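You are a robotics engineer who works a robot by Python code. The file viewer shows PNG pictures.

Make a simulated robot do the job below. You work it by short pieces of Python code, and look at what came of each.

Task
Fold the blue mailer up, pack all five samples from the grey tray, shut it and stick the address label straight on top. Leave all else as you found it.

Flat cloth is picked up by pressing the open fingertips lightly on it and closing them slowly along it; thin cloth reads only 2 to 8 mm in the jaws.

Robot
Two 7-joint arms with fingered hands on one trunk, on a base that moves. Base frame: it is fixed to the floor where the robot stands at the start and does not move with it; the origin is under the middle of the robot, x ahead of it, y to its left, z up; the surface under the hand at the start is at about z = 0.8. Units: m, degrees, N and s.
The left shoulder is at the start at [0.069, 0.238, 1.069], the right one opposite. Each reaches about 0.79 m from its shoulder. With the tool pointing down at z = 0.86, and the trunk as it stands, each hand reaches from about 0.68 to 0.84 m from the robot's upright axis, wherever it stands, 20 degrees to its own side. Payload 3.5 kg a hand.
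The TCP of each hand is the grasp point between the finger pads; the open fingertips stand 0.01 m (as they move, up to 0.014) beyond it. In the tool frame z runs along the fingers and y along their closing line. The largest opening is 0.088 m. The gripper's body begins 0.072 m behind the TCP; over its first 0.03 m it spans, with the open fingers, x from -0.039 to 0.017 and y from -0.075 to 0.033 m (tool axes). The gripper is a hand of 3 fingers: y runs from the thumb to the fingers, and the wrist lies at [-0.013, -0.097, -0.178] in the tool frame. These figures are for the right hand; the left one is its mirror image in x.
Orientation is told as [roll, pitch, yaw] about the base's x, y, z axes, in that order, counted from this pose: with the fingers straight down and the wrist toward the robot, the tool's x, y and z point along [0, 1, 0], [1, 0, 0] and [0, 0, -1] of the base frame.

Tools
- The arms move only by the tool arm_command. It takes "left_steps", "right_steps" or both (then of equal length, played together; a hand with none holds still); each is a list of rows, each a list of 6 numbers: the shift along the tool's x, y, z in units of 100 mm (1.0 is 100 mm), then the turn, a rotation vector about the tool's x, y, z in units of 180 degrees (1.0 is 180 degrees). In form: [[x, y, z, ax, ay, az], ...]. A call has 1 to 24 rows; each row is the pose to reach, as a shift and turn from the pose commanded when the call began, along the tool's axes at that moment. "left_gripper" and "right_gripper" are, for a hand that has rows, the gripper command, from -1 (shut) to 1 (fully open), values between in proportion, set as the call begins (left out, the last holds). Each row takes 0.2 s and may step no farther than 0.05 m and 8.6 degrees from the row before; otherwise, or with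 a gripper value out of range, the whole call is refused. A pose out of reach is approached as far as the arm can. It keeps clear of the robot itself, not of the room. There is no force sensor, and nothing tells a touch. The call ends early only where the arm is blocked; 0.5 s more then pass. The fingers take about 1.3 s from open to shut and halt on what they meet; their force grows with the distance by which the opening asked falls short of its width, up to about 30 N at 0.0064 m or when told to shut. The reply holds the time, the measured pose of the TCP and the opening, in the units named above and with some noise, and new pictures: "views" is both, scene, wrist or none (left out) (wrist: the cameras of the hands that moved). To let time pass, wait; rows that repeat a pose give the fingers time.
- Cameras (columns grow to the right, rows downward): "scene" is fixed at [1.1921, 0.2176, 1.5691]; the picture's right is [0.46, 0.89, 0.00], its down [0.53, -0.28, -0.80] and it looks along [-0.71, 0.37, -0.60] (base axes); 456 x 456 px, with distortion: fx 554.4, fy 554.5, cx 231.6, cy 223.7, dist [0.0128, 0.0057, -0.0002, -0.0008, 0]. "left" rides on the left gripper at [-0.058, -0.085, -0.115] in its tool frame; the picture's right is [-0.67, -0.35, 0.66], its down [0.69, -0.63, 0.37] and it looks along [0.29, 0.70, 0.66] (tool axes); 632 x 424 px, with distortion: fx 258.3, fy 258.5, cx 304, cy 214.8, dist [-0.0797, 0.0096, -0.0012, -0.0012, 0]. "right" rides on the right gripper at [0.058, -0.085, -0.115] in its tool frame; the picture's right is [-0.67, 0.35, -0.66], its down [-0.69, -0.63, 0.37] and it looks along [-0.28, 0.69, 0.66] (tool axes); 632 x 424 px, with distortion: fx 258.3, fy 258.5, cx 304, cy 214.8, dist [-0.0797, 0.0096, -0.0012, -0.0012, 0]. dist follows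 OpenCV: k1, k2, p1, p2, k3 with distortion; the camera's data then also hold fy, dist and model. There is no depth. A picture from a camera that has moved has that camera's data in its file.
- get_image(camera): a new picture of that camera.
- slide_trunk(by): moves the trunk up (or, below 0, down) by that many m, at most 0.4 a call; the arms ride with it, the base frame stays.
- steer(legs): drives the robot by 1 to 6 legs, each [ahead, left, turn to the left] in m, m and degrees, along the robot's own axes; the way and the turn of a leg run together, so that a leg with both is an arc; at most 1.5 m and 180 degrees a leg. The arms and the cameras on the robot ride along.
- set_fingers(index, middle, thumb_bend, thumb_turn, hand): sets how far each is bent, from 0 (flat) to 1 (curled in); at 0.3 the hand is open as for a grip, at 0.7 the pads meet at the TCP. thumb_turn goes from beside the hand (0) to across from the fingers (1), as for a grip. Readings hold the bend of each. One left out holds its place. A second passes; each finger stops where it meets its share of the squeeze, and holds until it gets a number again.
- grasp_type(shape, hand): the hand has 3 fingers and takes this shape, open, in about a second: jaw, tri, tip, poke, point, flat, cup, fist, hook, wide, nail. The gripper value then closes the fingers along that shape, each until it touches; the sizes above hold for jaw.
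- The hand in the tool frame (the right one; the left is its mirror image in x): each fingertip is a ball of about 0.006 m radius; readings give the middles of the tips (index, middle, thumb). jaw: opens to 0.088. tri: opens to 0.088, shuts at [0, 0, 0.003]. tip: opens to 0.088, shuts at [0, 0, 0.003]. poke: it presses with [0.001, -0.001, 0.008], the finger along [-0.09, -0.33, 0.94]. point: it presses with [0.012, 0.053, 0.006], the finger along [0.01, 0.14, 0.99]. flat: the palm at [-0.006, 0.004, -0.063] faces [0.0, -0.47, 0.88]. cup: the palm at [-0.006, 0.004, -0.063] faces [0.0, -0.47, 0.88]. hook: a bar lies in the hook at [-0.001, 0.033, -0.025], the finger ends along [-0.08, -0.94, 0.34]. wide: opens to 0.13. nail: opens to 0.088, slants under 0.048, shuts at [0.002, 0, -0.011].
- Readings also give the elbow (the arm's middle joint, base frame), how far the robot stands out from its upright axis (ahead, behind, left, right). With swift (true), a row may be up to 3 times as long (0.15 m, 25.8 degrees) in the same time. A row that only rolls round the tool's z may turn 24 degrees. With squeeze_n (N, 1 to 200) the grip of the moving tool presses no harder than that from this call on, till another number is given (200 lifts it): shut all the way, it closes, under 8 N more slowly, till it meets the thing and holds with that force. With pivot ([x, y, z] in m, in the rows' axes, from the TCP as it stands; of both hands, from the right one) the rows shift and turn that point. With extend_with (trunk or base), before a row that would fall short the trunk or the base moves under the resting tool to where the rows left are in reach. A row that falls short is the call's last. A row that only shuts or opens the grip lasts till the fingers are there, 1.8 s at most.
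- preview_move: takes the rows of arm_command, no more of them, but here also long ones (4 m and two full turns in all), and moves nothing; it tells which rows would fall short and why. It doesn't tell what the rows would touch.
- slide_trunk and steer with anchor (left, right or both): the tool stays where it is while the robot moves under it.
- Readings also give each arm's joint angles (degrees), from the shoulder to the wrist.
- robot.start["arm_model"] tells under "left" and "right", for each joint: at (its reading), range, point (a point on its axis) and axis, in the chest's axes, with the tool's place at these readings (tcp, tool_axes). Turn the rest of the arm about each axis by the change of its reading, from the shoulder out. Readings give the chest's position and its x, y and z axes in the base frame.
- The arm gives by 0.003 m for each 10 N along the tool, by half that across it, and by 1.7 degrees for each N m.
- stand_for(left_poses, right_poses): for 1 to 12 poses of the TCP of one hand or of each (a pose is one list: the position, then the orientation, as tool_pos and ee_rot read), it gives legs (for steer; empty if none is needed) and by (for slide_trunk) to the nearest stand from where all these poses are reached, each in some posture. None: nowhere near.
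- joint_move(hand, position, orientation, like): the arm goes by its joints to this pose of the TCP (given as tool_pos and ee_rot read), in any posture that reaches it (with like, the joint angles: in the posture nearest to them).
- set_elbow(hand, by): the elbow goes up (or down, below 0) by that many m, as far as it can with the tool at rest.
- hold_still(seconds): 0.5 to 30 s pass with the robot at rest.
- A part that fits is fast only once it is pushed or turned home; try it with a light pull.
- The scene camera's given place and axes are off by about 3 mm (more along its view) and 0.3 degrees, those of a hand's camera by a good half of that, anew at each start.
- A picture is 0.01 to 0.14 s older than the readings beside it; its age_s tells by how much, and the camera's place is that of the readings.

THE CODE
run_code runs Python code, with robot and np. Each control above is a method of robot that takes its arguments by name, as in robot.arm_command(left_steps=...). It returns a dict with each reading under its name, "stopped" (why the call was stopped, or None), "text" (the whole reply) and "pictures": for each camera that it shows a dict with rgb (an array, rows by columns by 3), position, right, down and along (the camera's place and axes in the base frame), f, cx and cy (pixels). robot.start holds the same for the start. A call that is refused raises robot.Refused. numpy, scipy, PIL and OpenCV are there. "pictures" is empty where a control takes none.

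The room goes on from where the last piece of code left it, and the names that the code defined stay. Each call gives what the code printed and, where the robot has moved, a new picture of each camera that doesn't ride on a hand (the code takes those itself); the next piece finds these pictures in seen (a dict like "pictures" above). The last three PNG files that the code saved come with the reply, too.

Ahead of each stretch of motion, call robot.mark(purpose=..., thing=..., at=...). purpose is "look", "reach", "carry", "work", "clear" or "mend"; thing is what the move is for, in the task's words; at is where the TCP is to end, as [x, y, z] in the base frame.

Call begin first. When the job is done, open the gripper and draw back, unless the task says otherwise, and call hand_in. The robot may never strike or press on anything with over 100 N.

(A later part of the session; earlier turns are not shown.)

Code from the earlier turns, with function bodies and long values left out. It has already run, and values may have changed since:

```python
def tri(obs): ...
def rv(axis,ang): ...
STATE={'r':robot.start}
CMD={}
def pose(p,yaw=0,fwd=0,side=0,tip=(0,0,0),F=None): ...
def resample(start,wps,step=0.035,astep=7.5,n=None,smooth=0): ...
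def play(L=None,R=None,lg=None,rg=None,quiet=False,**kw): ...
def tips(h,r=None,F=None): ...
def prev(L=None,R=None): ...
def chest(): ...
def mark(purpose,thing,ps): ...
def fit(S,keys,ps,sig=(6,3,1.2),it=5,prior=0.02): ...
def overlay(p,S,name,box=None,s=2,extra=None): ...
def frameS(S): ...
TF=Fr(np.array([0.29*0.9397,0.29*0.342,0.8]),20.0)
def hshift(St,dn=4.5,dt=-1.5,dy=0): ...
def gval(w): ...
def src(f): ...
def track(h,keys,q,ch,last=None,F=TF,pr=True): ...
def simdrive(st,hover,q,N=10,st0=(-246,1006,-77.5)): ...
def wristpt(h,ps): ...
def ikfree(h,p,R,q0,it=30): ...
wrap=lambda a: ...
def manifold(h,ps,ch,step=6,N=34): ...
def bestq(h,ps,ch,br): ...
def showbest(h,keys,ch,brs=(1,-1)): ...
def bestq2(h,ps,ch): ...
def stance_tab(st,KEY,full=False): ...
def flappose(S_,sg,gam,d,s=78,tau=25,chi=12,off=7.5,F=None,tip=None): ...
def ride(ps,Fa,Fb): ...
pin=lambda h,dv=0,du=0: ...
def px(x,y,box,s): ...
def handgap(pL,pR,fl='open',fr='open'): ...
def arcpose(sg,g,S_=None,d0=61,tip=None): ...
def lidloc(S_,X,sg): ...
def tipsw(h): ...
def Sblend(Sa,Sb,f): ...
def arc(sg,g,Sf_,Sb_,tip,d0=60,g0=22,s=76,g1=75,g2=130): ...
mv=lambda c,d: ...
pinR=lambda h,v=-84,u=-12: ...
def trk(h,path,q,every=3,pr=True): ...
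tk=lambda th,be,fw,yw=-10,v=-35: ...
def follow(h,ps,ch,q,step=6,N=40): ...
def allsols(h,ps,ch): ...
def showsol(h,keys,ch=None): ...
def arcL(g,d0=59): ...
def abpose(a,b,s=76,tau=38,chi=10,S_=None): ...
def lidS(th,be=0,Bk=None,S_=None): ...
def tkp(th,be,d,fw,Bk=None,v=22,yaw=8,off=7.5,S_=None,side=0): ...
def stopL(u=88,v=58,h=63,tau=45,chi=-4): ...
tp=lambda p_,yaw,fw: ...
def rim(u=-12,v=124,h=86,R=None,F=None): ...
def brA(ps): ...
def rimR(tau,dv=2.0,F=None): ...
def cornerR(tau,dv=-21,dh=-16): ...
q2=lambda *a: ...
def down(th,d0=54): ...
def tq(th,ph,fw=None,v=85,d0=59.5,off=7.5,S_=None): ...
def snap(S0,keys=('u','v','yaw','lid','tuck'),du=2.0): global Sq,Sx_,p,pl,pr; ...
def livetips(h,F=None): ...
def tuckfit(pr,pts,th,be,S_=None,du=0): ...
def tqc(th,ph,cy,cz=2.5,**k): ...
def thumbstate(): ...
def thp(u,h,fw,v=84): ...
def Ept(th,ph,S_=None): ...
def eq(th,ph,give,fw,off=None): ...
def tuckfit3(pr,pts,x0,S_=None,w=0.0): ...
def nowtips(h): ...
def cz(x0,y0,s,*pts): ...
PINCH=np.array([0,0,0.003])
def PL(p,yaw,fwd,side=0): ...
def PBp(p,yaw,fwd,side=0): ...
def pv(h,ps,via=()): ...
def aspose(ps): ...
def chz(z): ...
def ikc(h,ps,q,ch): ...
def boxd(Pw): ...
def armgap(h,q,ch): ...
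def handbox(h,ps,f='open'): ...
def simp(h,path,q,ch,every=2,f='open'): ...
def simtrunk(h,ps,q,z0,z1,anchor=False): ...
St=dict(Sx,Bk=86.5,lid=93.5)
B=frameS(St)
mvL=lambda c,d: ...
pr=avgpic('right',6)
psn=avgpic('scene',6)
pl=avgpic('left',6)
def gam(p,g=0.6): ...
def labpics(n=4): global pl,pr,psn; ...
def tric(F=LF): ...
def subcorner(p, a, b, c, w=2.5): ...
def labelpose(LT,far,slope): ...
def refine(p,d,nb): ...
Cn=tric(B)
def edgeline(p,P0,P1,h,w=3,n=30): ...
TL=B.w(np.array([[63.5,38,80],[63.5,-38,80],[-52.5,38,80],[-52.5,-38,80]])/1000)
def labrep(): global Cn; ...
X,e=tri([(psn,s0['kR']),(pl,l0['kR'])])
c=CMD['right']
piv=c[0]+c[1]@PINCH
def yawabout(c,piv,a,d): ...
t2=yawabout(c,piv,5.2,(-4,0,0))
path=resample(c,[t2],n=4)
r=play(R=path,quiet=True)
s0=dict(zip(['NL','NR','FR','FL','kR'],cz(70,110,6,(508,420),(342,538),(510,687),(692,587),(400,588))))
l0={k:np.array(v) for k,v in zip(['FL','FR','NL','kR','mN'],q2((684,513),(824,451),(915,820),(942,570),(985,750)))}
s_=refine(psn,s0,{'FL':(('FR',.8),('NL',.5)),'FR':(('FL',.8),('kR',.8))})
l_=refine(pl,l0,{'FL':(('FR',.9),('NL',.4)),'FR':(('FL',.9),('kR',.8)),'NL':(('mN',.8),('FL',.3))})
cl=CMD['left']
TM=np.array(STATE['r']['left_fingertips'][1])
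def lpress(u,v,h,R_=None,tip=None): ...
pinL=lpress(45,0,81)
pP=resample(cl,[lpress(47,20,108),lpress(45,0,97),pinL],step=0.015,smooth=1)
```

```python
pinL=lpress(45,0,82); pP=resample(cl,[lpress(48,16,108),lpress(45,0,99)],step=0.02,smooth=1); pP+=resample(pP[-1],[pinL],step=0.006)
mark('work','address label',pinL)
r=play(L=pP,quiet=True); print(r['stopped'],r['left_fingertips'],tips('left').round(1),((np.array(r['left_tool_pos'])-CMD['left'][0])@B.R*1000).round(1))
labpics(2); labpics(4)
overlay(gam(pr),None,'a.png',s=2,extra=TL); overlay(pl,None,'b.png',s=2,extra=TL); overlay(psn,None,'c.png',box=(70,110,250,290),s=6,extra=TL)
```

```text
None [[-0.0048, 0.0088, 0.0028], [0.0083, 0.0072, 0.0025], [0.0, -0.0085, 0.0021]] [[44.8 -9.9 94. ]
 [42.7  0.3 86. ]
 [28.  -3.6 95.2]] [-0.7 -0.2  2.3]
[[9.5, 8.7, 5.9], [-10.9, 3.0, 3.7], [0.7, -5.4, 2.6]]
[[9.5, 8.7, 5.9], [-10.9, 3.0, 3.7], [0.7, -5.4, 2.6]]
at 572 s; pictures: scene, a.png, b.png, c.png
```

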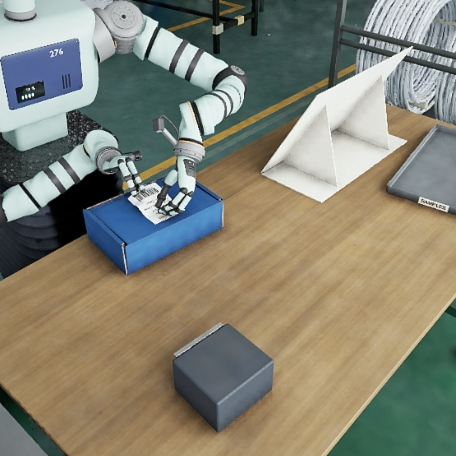

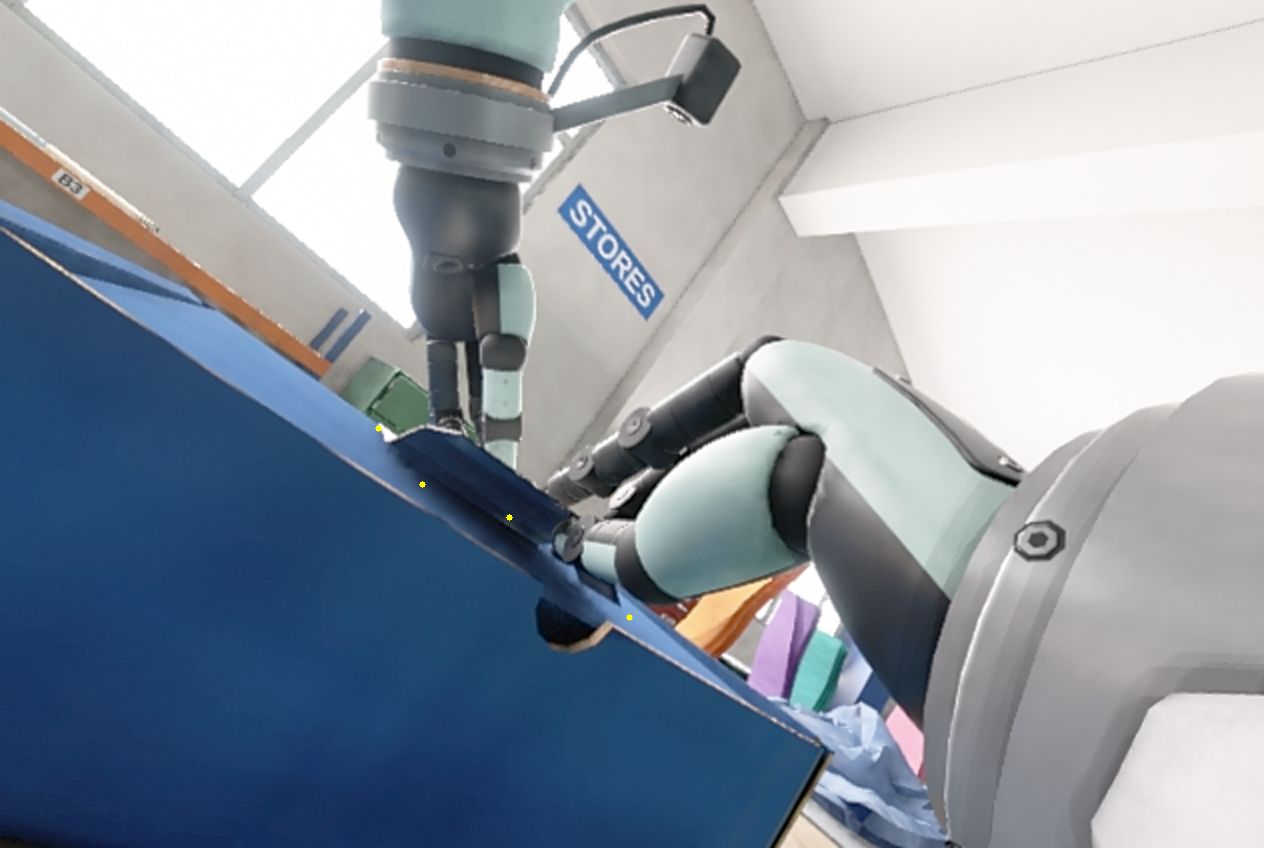

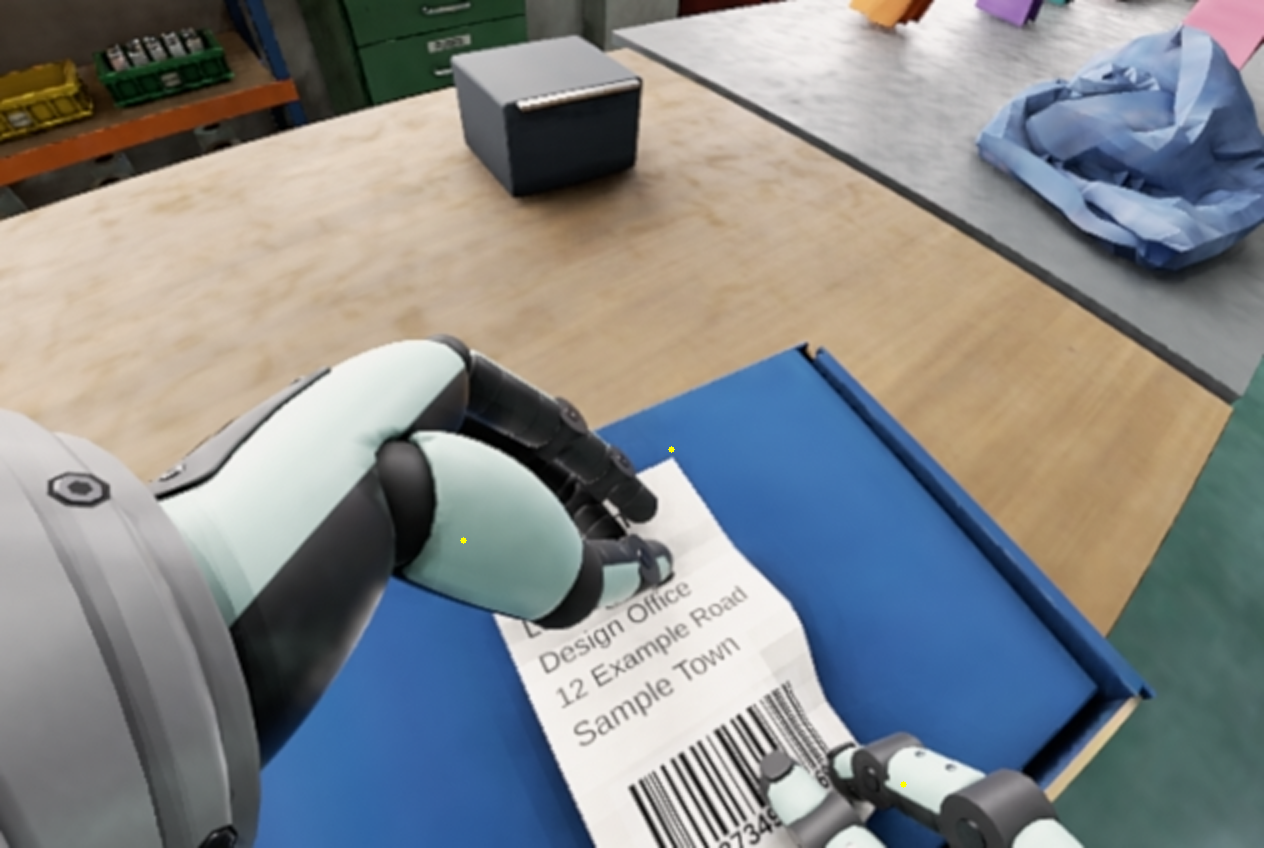

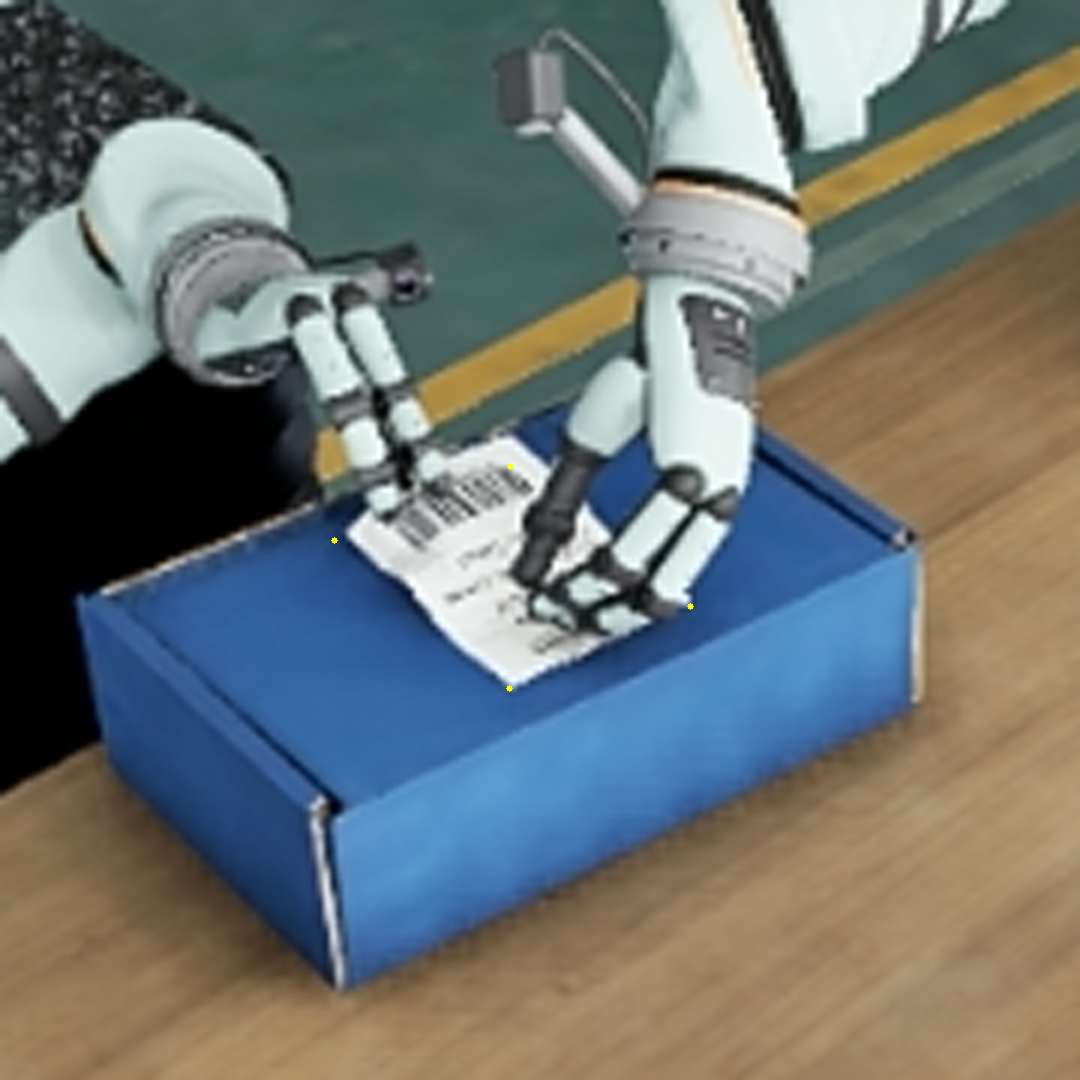

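```python
c=CMD['right']
path=[mv(c,(0,0,2)),mv(c,(0,0,4)),mv(c,(-4,0,5)),mv(c,(-12,0,5)),mv(c,(-22,0,6)),mv(c,(-30,0,10))]
prev(R=path)
mark('clear','address label',path[-1])
r=play(R=path,rg=gval(13),quiet=True); print(r['stopped'],r['right_fingertips'],tips('right').round(1),tips('left').round(1))
labpics(2); labpics(5)
overlay(gam(pr),None,'a.png',s=2,extra=TL); overlay(pl,None,'b.png',s=2,extra=TL); overlay(psn,None,'c.png',box=(70,110,250,290),s=6,extra=TL)
```

```text
every row is in reach
right fingertips at the last pose, as now bent (base frame): [[0.18, 0.5, 0.911], [0.176, 0.48, 0.905], [0.17, 0.492, 0.9]]
None [[0.0063, 0.0123, 0.0037], [-0.0103, 0.0107, 0.0039], [0.0001, -0.0132, 0.0032]] [[-65.   -5.5 113.4]
 [-68.3 -21.5 110. ]
 [-79.5  -6.9  91.5]] [[44.4 -9.3 94.7]
 [41.7  2.  86.2]
 [27.5 -3.4 95.4]]
[[6.0, 10.8, 4.7], [-10.1, 10.8, 5.0], [-0.8, -14.0, 3.7]]
[[6.0, 10.8, 4.7], [-10.1, 10.8, 5.0], [-0.8, -14.0, 3.7]]
at 574 s; pictures: scene, a.png, b.png, c.png
```

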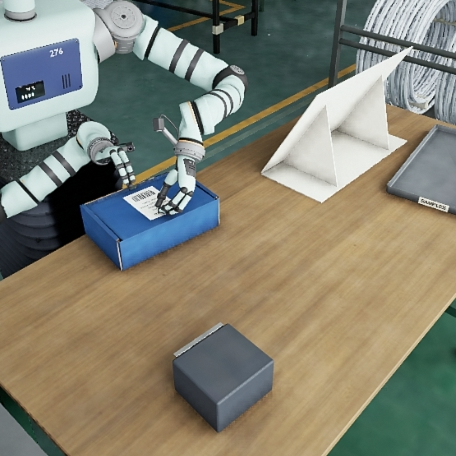

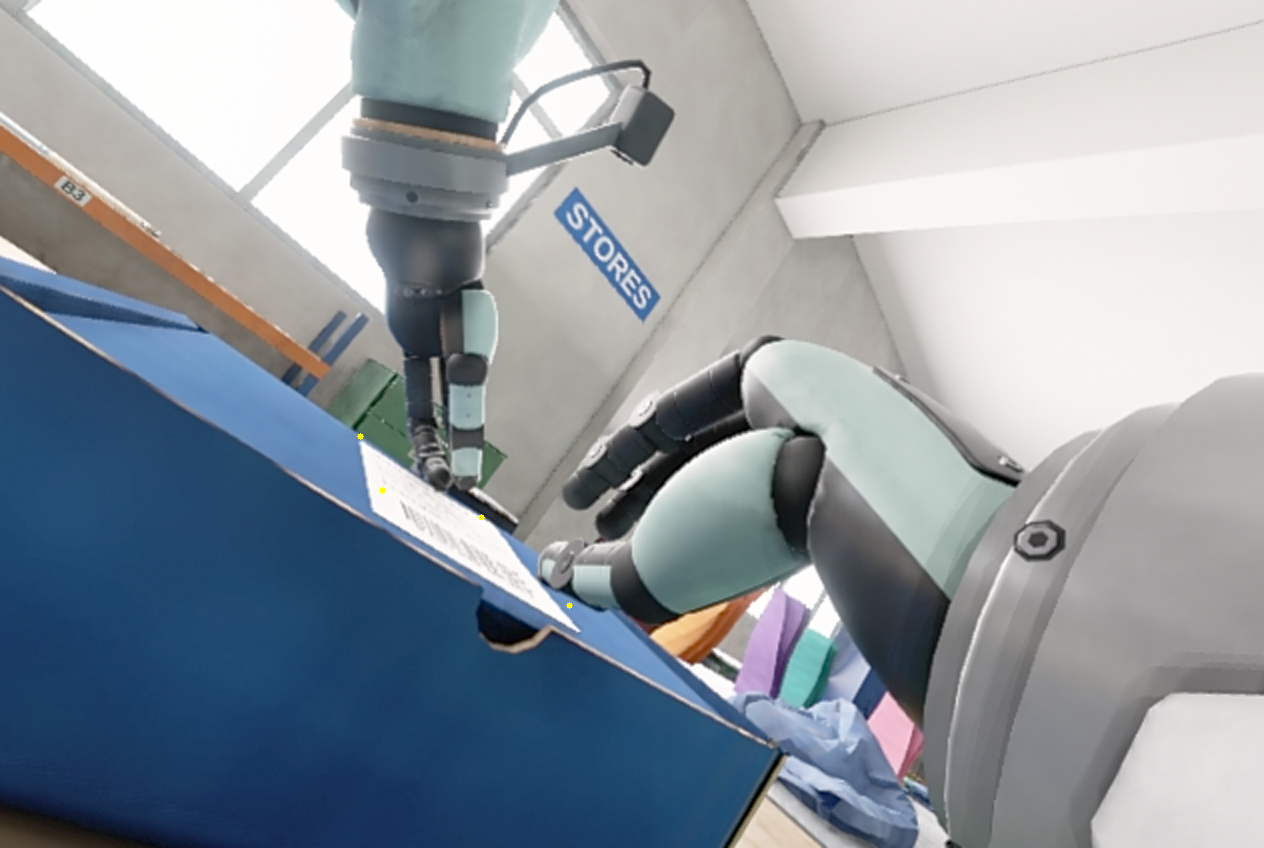

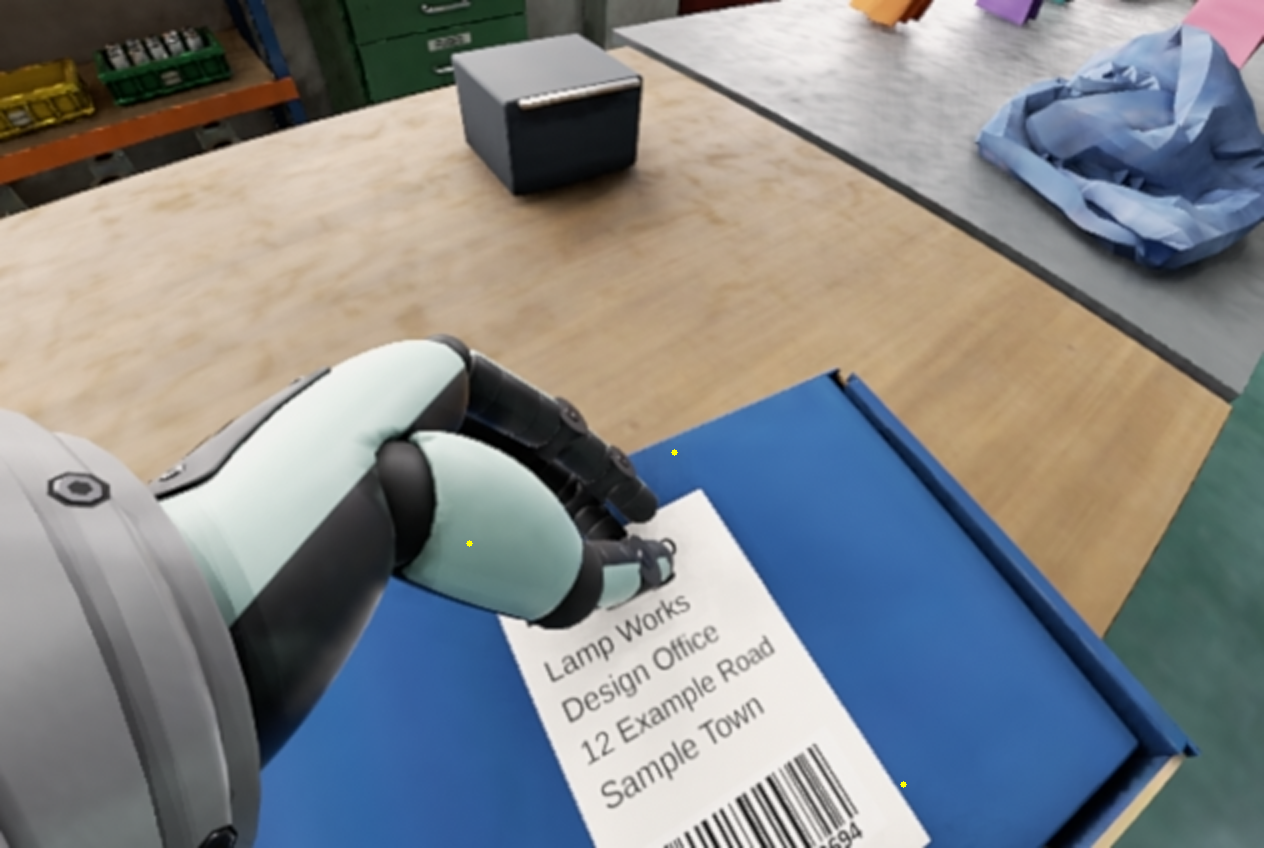

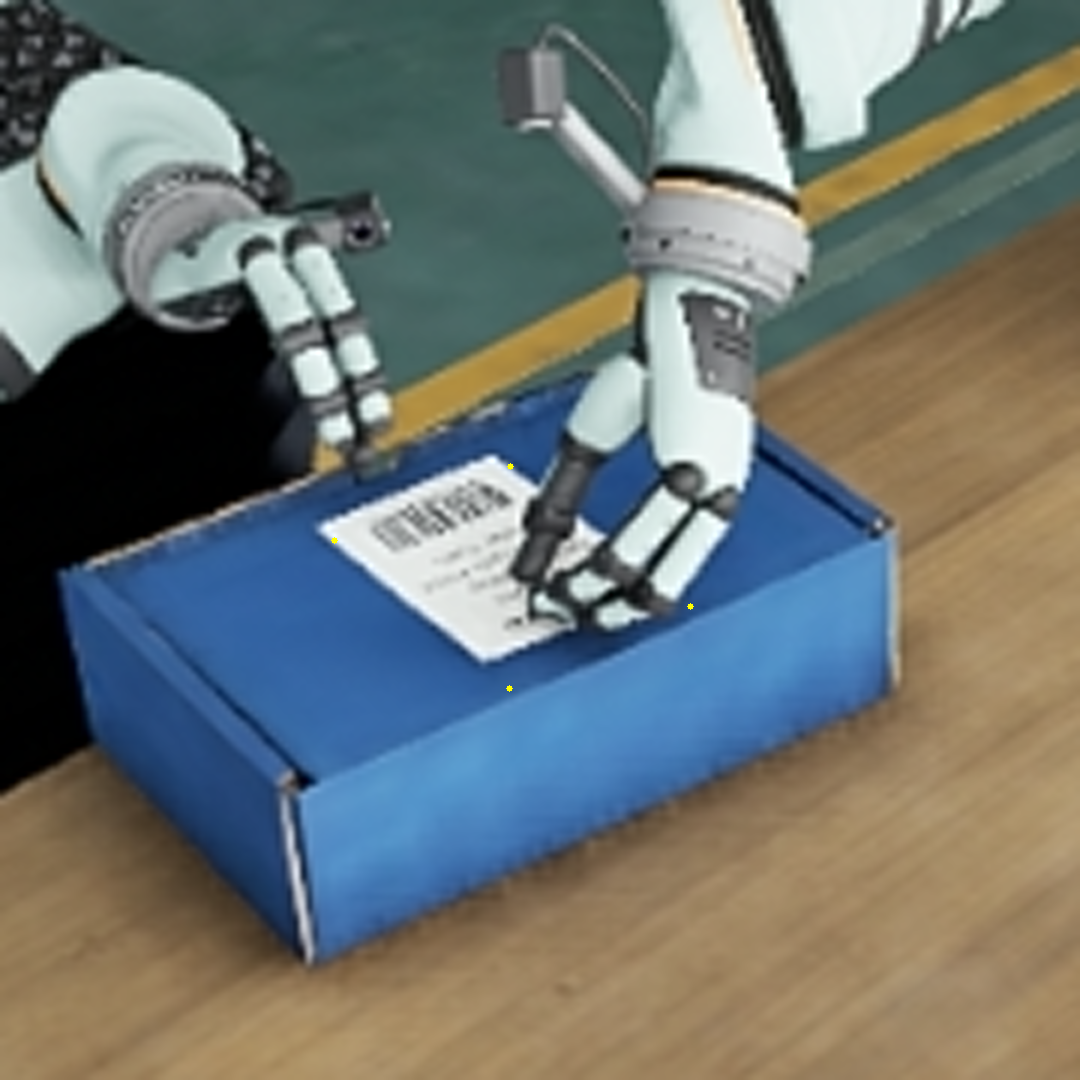

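```python
Bold=B
S0=dict(hshift(St,-17,2),lid=95.5)
Sx=fit(S0,['u','v','yaw'],[psn],sig=(4,2,1.0))
Bn=frameS(Sx); print(np.round(TF.l(Bn.o)*1000,1),Bn.yaw,(Bold.l(Bn.o)*1000).round(1))
print('front corners n',(TF.l(Bn.w(np.array([[-80,126,0],[-80,-126,0]])/1000))*1000).round(0))
St=Sx; S=dict(Sx); B=Bn
overlay(psn,Sx,'a.png',box=(70,150,250,290),s=6); overlay(pl,Sx,'b.png',s=2); overlay(pr,Sx,'c.png',s=2)
for nm,p_,v0,v1 in (('scene',psn,-105,10),('left',pl,-105,-40)):
    E=edgeline(p_,(85,v0,79.5),(85,v1,79.5),79.5); k=np.polyfit(E[:,1],E[:,0],1); print(nm,'back edge yaw',np.degrees(-k[0]).round(2),'u',k[1].round(1),'sd',np.std(E[:,0]-np.polyval(k,E[:,1])).round(2))
s0=dict(zip(['NL','NR','FR','mL','mF'],cz(70,110,6,(494,455),(318,526),(482,662),(520,474),(560,634))))
s_=refine(psn,s0,{'NR':(('NL',.8),('FR',.8)),'FR':(('mF',.8),('NR',.8))}); s_['NL']=s0['NL']
l_=dict(FR=q2((701,489))[0]); r_=dict(zip(['NL','NR','FL'],q2((373,511),(581,632),(360,441))))
Cn=tric(B); a=B.R.T@(Cn['FR']-Cn['NR']); print('right edge',(a*1000).round(1),np.degrees(np.arctan2(a[1],a[0])).round(2))
print(tips('left').round(1),tips('right').round(1))
```

```text
{'u': -51.3, 'v': 17.7, 'yaw': -33.0, 'F': 89.0, 'h': 0.0, 'rx': 0.0, 'ry': 0.0, 'Bk': 86.5, 'eFL': 90.0, 'eFR': 90.0, 'eBL': 90.0, 'lid': 95.5, 'eBR': 90.9, 'sR': 90.0, 'rollR': 180.0, 'sL': 90.0, 'rollL': 180.0, 'dR': 86.9, 'dL': 90.0, 'tuck': 90.0} 30
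[ 97.5 405.7   0. ] 10.0116068145837 [-15.7   1.    0. ]
front corners n [[ 41. 544.   0.]
 [ -3. 295.   0.]]
scene back edge yaw 0.58 u 85.0 sd 0.34
left back edge yaw 0.59 u 86.5 sd 0.04
NL [-53.4  37.2  76.4] [array([-0.1,  0.1]), array([-0.3, -0.4])]
NR [-51.3 -40.1  76.7] [array([0.1, 0. ]), array([0.4, 0.1])]
FR [ 63.7 -36.2  80.9] [array([-0.2, -0. ]), array([-0.7, -0. ])]
right edge [115.    3.9   4.2] 1.96
[[60.5 -8.1 94.7]
 [57.4  3.1 86.2]
 [43.3 -2.8 95.4]] [[-49.   -8.3 113.4]
 [-51.7 -24.4 110. ]
 [-63.4 -10.2  91.5]]
at 574 s; pictures: a.png, b.png, c.png
```

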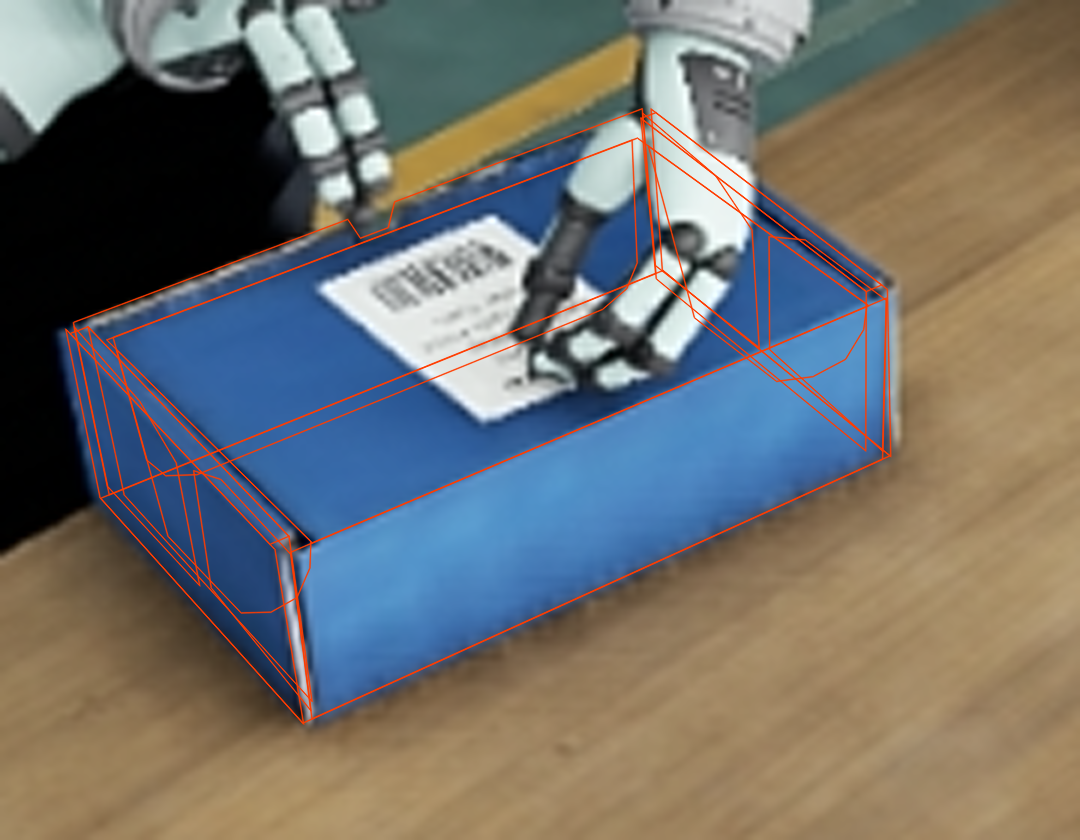

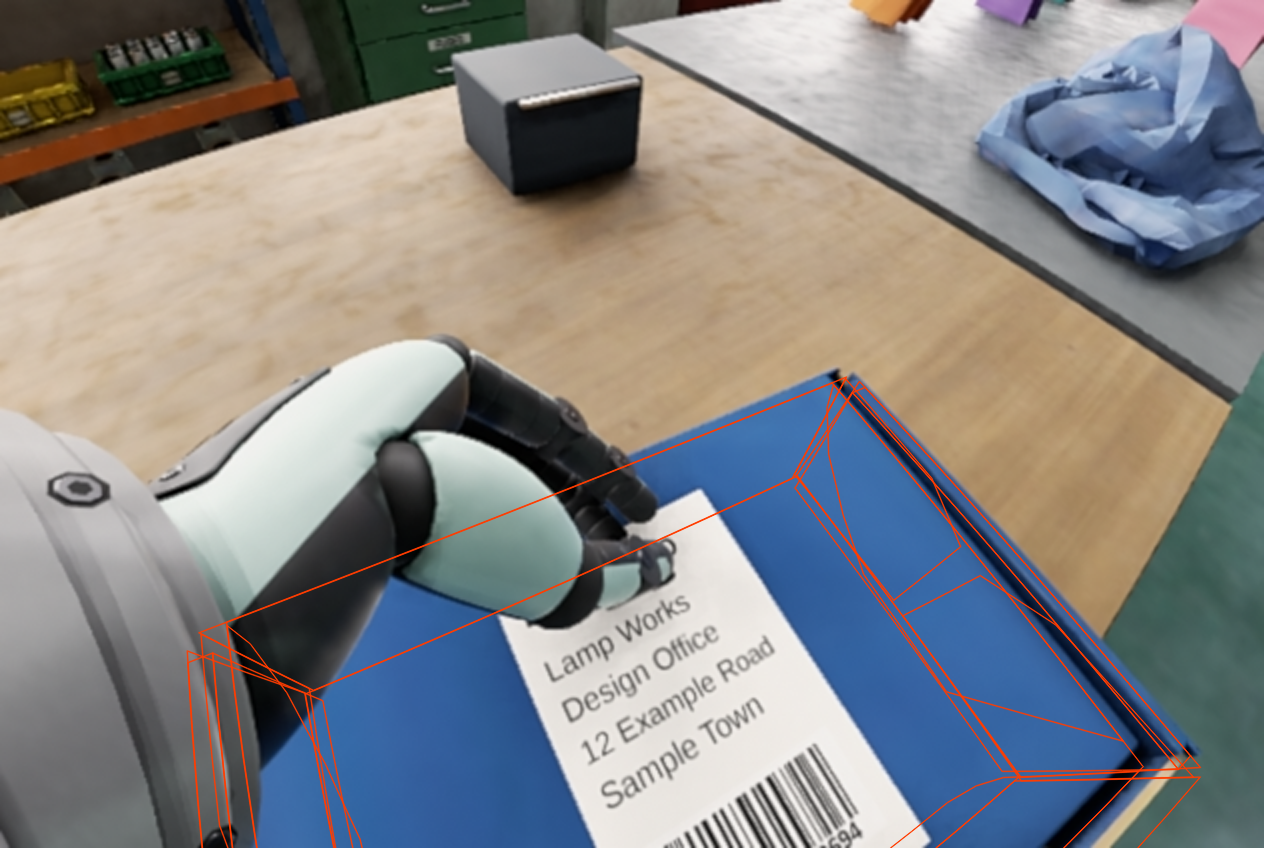

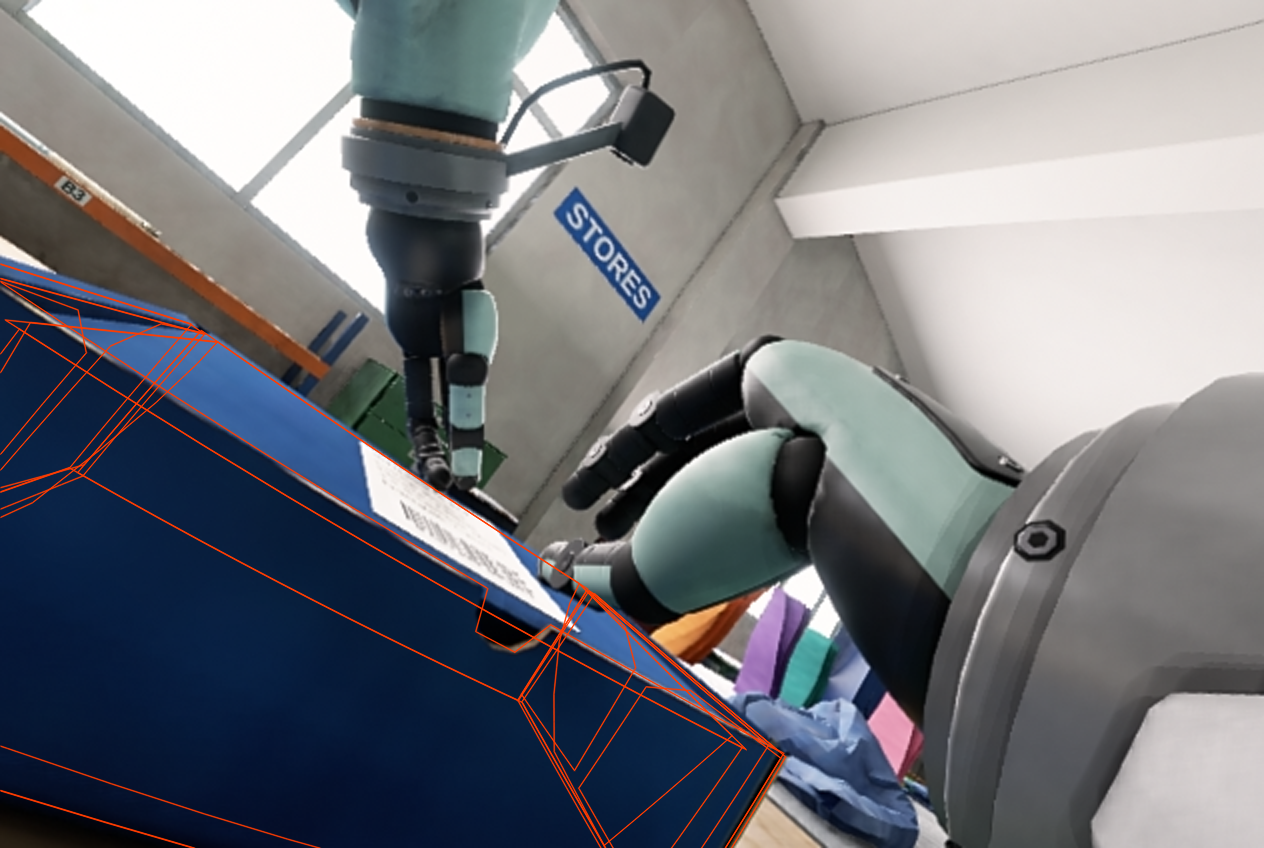

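```python
hs=lambda u:76.5+(u+52)*0.035
TC=np.array([-0.002,0,0.0035])
def wp_(u,v,dh,fw=4,yw=0): return pose((u,v,hs(u)+6+dh),yw,fw,0,F=B,tip=TC)
def strokes(fw,yw,dh=-7):
    W=lambda u,v,d=dh:wp_(u,v,d,fw,yw)
    p0=W(-43,-25,14); app=resample(CMD['right'],[mv(CMD['right'],(2,-3,12)),p0],step=0.03)
    dn=resample(p0,[W(-43,-25)],step=0.007)
    st=resample(dn[-1],[W(53,-22),W(54,2),W(-43,-1),W(-44,23),W(53,26)],step=0.016)
    return app,dn,st
cl=CMD['left']; holdL=lpress(45,88,hs(45)+6-12)
for fw_,yw_ in ((4,0),(4,15)):
    app,dn,st=strokes(fw_,yw_); print(fw_,yw_,len(app),len(dn),len(st))
    q=simp('right',app+dn+st,np.array(STATE['r']['right_joint angles']),chest(),6,'shut'); prev(R=app); prev(R=app+dn+st)
    print(min((handgap(holdL,p_,'shut','shut') for p_ in app+dn+st),key=lambda x:x[2]))
```

```text
4 0 8 3 22
  0 [26, 2, -69, 116, -37, -118, 107]  (91, 132, [[-264, -273, 31], [-256, -8, 143], [-202, -15, 143]]) ('thtip', 23)
  6 [20, -19, -42, 123, 0, -129, 75]  (106, 172, [[-304, -181, 49], [-175, -33, 258], [-134, -34, 222]]) ('thtip', 12)
  12 [28, -15, -33, 116, 17, -135, 81]  (85, 138, [[-261, -191, 54], [-122, -35, 251], [-85, -35, 210]]) ('midtip', -6)
  18 [41, -14, -26, 101, 19, -127, 81]  (51, 109, [[-207, -184, 80], [-58, -9, 253], [-22, -9, 212]]) ('thtip', -6)
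  24 [26, -18, -39, 116, 13, -137, 85]  (88, 152, [[-279, -179, 55], [-150, -12, 250], [-114, -12, 209]]) ('midtip', -6)
  30 [39, -18, -31, 102, 16, -129, 84]  (68, 121, [[-225, -168, 79], [-87, 14, 252], [-51, 14, 211]]) ('midtip', -6)
  32 [44, -16, -27, 96, 17, -126, 82]  (52, 110, [[-202, -171, 90], [-56, 15, 253], [-20, 15, 212]]) ('thtip', -6)
every row is in reach
right fingertips at the last pose, as now bent (base frame): [[0.198, 0.491, 0.896], [0.201, 0.476, 0.896], [0.174, 0.481, 0.895]]
right hand would fall short: row 24 (row 24: the arm would meet the other arm; short by 0.005 m and 0.0 degrees; the last pose is in reach with the trunk moved by -0.05 m; with extend_with the robot looks for a place from which the rows are in reach)
right fingertips at the last pose, as now bent (base frame): [[0.284, 0.558, 0.878], [0.286, 0.543, 0.878], [0.26, 0.548, 0.878]]
('cam', 'cam', 27)
4 15 9 3 22
  0 [26, 3, -70, 116, -37, -118, 107]  (91, 131, [[-262, -276, 31], [-257, -11, 141], [-202, -17, 142]]) ('thtip', 23)
  6 [22, -9, -45, 129, 7, -125, 72]  (103, 163, [[-283, -226, 36], [-187, -57, 247], [-143, -50, 215]]) ('thtip', 14)
  12 [24, -15, -32, 122, 21, -129, 62]  (85, 148, [[-280, -198, 46], [-130, -63, 251], [-96, -54, 209]]) ('midtip', -6)
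  18 [38, -13, -22, 107, 24, -120, 60]  (49, 109, [[-214, -197, 70], [-49, -49, 253], [-14, -40, 212]]) ('thtip', -6)
  24 [26, -17, -34, 118, 19, -127, 64]  (85, 145, [[-274, -188, 52], [-128, -39, 251], [-94, -30, 209]]) ('midtip', -6)
  30 [33, -17, -30, 108, 19, -123, 65]  (74, 127, [[-244, -177, 67], [-96, -14, 252], [-61, -5, 210]]) ('midtip', -6)
  33 [41, -15, -24, 101, 21, -118, 63]  (50, 109, [[-208, -180, 82], [-50, -13, 253], [-15, -3, 212]]) ('thtip', -6)
every row is in reach
right fingertips at the last pose, as now bent (base frame): [[0.195, 0.494, 0.896], [0.202, 0.479, 0.896], [0.175, 0.478, 0.895]]
every row is in reach
right fingertips at the last pose, as now bent (base frame): [[0.281, 0.561, 0.878], [0.287, 0.546, 0.878], [0.26, 0.545, 0.878]]
('idxtip', 'idx', 29)
at 574 s; pictures: scene
```

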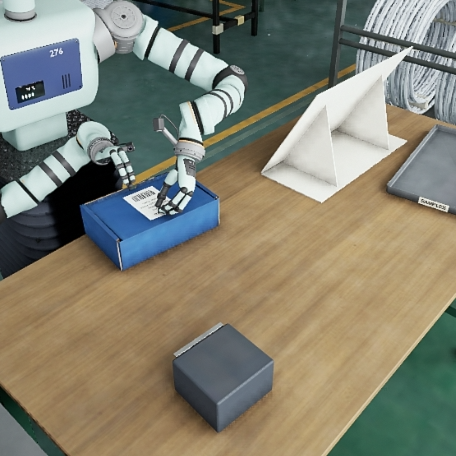

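```python
app,dn,st=strokes(4,15)
cl=CMD['left']; holdL=lpress(45,95,hs(45)+6-12)
pA=resample(cl,[mv(cl,(0,0,17)),lpress(50,50,104),lpress(45,93,100)],n=7,smooth=1); pA+=resample(pA[-1],[lpress(45,95,90),holdL],n=4)
appR=resample(CMD['right'],[mv(CMD['right'],(2,-3,14)),app[-1]],n=len(pA))
prev(L=pA,R=appR); print(min((handgap(a_,b_,'shut','shut') for a_,b_ in zip(pA,appR)),key=lambda x:x[2]),min((handbox('right',p_,'shut') for p_ in appR),key=lambda x:x[1]))
mark('reach','address label',dn[-1])
r=play(L=pA,R=appR,rg=gval(4),quiet=True); print(r['stopped'],r['left_fingertips'],r['right_fingertips'],r['right_joint angles'],r['left_joint angles'])
print(tips('left').round(1),((np.array(r['left_tool_pos'])-CMD['left'][0])@B.R*1000).round(1),tips('right').round(1))
labpics(2); labpics(4)
TL=B.w(np.array([[62.5,40,80.5],[63.7,-36.2,80.5],[-53.4,37.2,76.5],[-51.3,-40,76.5]])/1000)
overlay(gam(pr),None,'a.png',s=2,extra=TL); overlay(pl,None,'b.png',s=2,extra=TL); overlay(psn,S,'c.png',box=(70,110,250,290),s=6,extra=TL)
```

```text
every row is in reach
left fingertips at the last pose, as now bent (base frame): [[0.256, 0.606, 0.883], [0.251, 0.616, 0.875], [0.237, 0.608, 0.884]]
right fingertips at the last pose, as now bent (base frame): [[0.195, 0.494, 0.896], [0.202, 0.479, 0.896], [0.175, 0.478, 0.895]]
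('th', 'idxtip', 78) ('thtip', 11)
None [[-0.0048, 0.0088, 0.0028], [0.0077, 0.0046, 0.0011], [0.0, -0.0085, 0.0027]] [[0.0049, 0.0075, 0.0041], [-0.0089, 0.0073, 0.0041], [0.0003, -0.0079, 0.0016]] [29.7, -8.9, -36.8, 126.6, 36.8, -144.7, 82.2] [47.0, 59.3, -38.9, 110.1, -118.6, 61.4, -141.2]
[[47.9 84.6 91.6]
 [43.3 95.5 85.6]
 [30.8 89.9 92.3]] [ 2.1 -0.7  8. ] [[-38.1 -17.   94.7]
 [-34.7 -30.4  94.6]
 [-51.9 -25.5  96. ]]
[[5.0, 7.1, 5.8], [-9.4, 7.1, 5.8], [0.1, -8.3, 3.7]]
[[5.0, 7.1, 5.8], [-9.4, 7.1, 5.8], [0.1, -8.3, 3.7]]
at 577 s; pictures: scene, a.png, b.png, c.png
```

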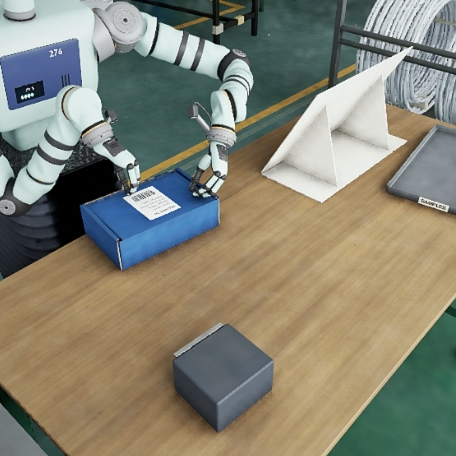

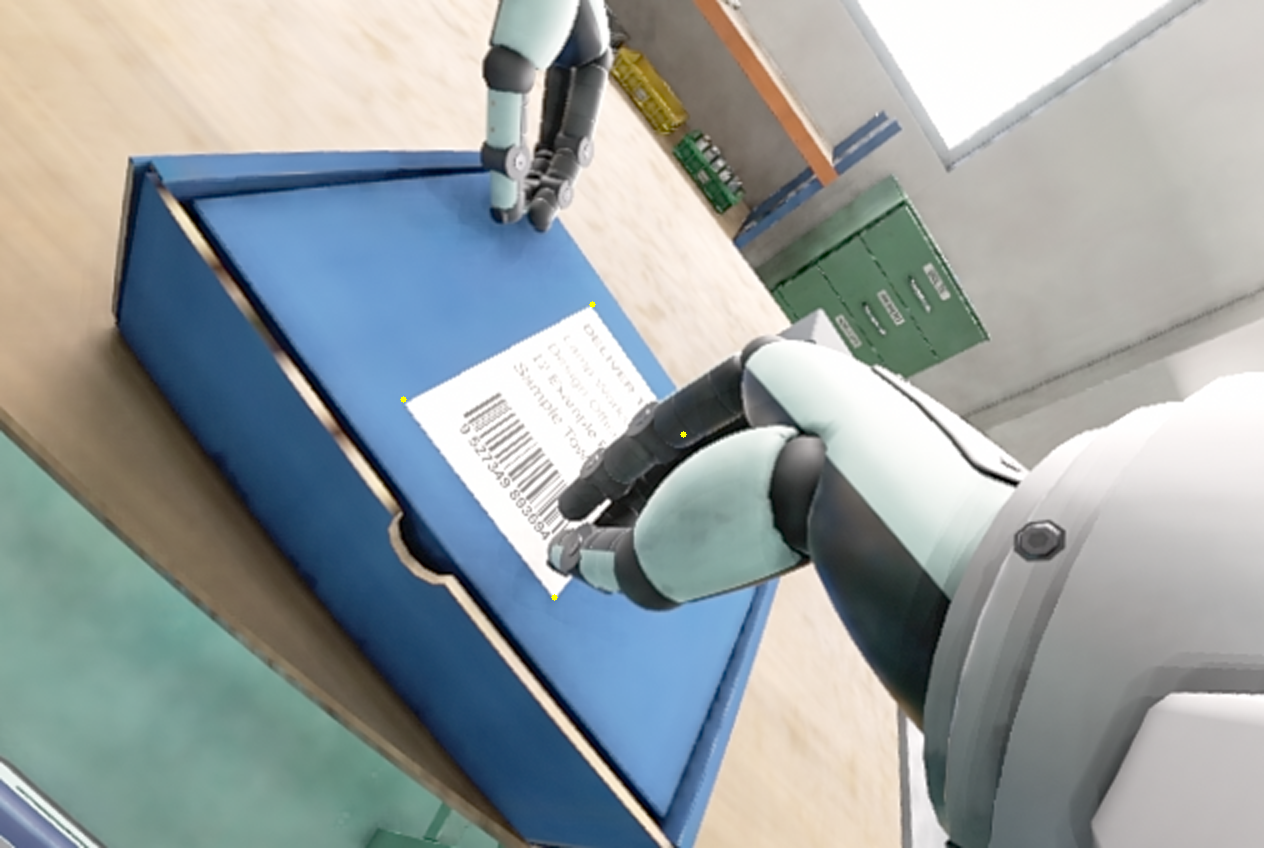

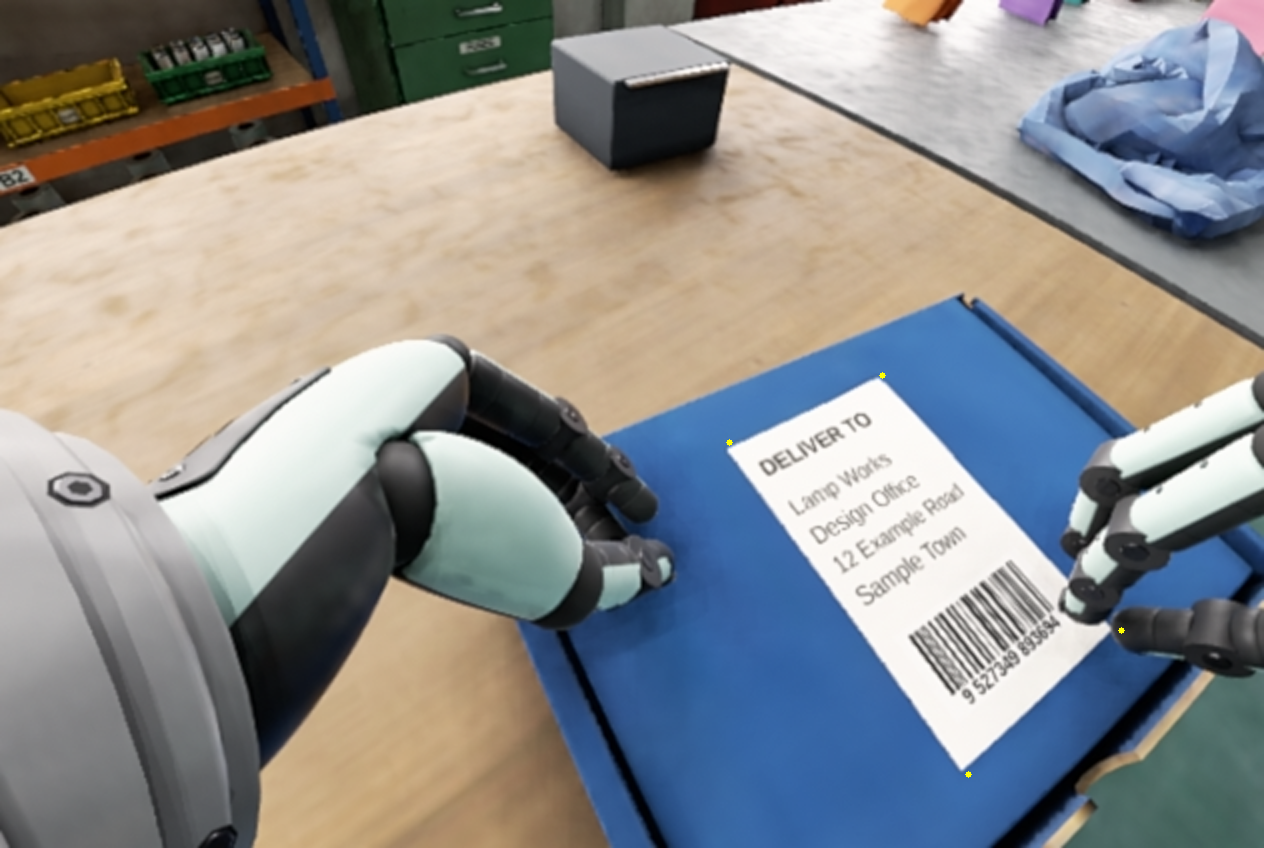

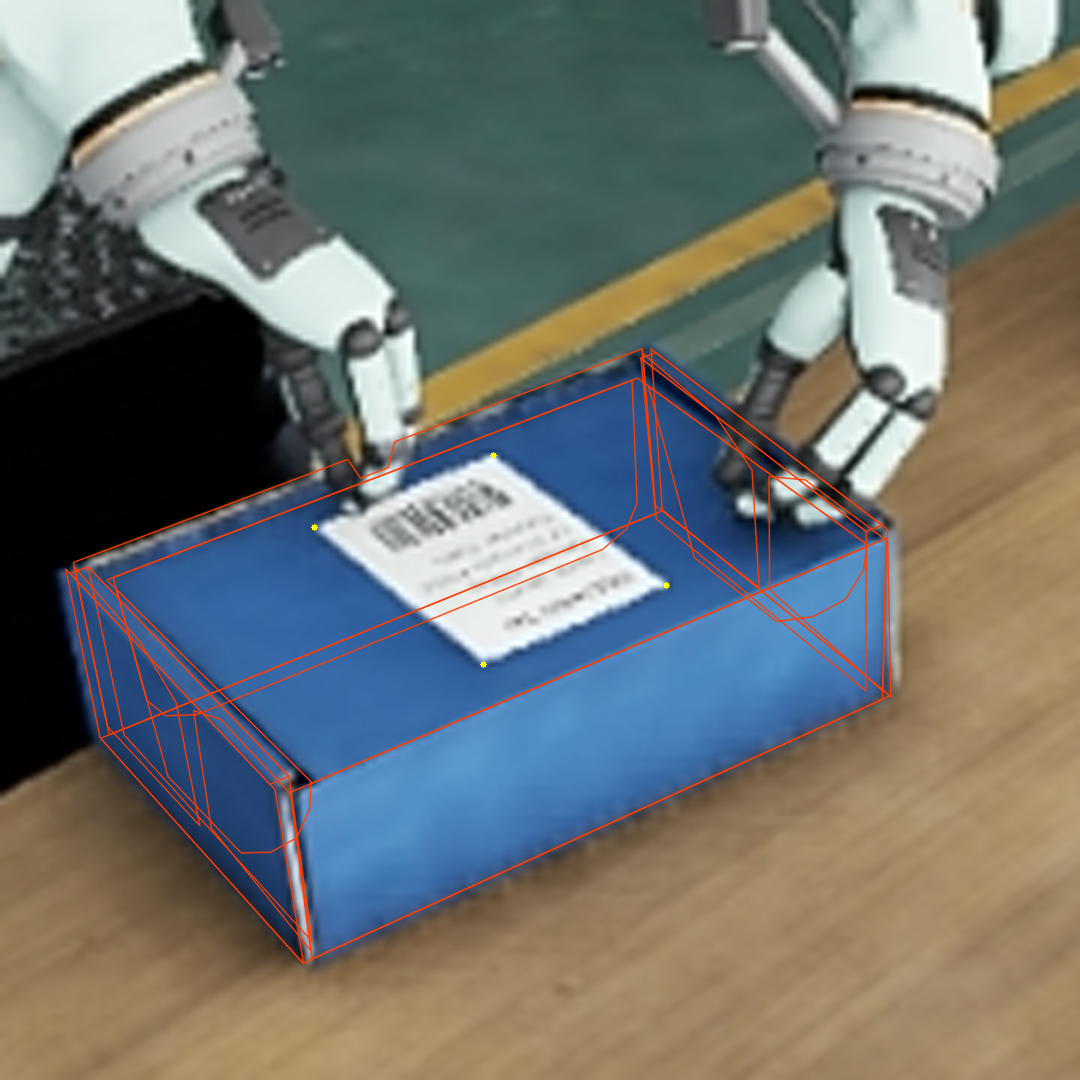

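```python
W=lambda u,v,d=-6:wp_(u,v,d,4,15)
p1=resample(CMD['right'],[W(-42,-27.5,2),W(-42,-28)],step=0.007); p1+=resample(p1[-1],[W(-20,-27.5)],step=0.011)
mark('work','address label',W(53,29))
r=play(R=p1,quiet=True); print(r['stopped'],r['right_fingertips'],tips('right').round(1),((np.array(r['right_tool_pos'])-CMD['right'][0])@B.R*1000).round(1),tips('left').round(1))
labpics(2); labpics(4)
overlay(gam(pr),None,'a.png',s=2,extra=TL); overlay(pl,None,'b.png',s=2,extra=TL); overlay(psn,S,'c.png',box=(70,110,250,290),s=6,extra=TL)
```

```text
None [[0.0049, 0.0075, 0.0041], [-0.0089, 0.0073, 0.0041], [0.0026, -0.0173, 0.0046]] [[-20.8 -18.   85. ]
 [-17.4 -31.4  84.8]
 [-44.1 -26.7  83. ]] [-6.2  0.8  7.5] [[45.8 84.8 94.6]
 [45.4 95.3 85.6]
 [28.7 90.2 95.1]]
[[4.5, 6.8, 5.6], [-8.9, 7.2, 5.6], [1.6, -17.9, 6.9]]
[[4.5, 6.8, 5.6], [-8.9, 7.2, 5.6], [1.6, -17.9, 6.9]]
at 579 s; pictures: scene, a.png, b.png, c.png
```

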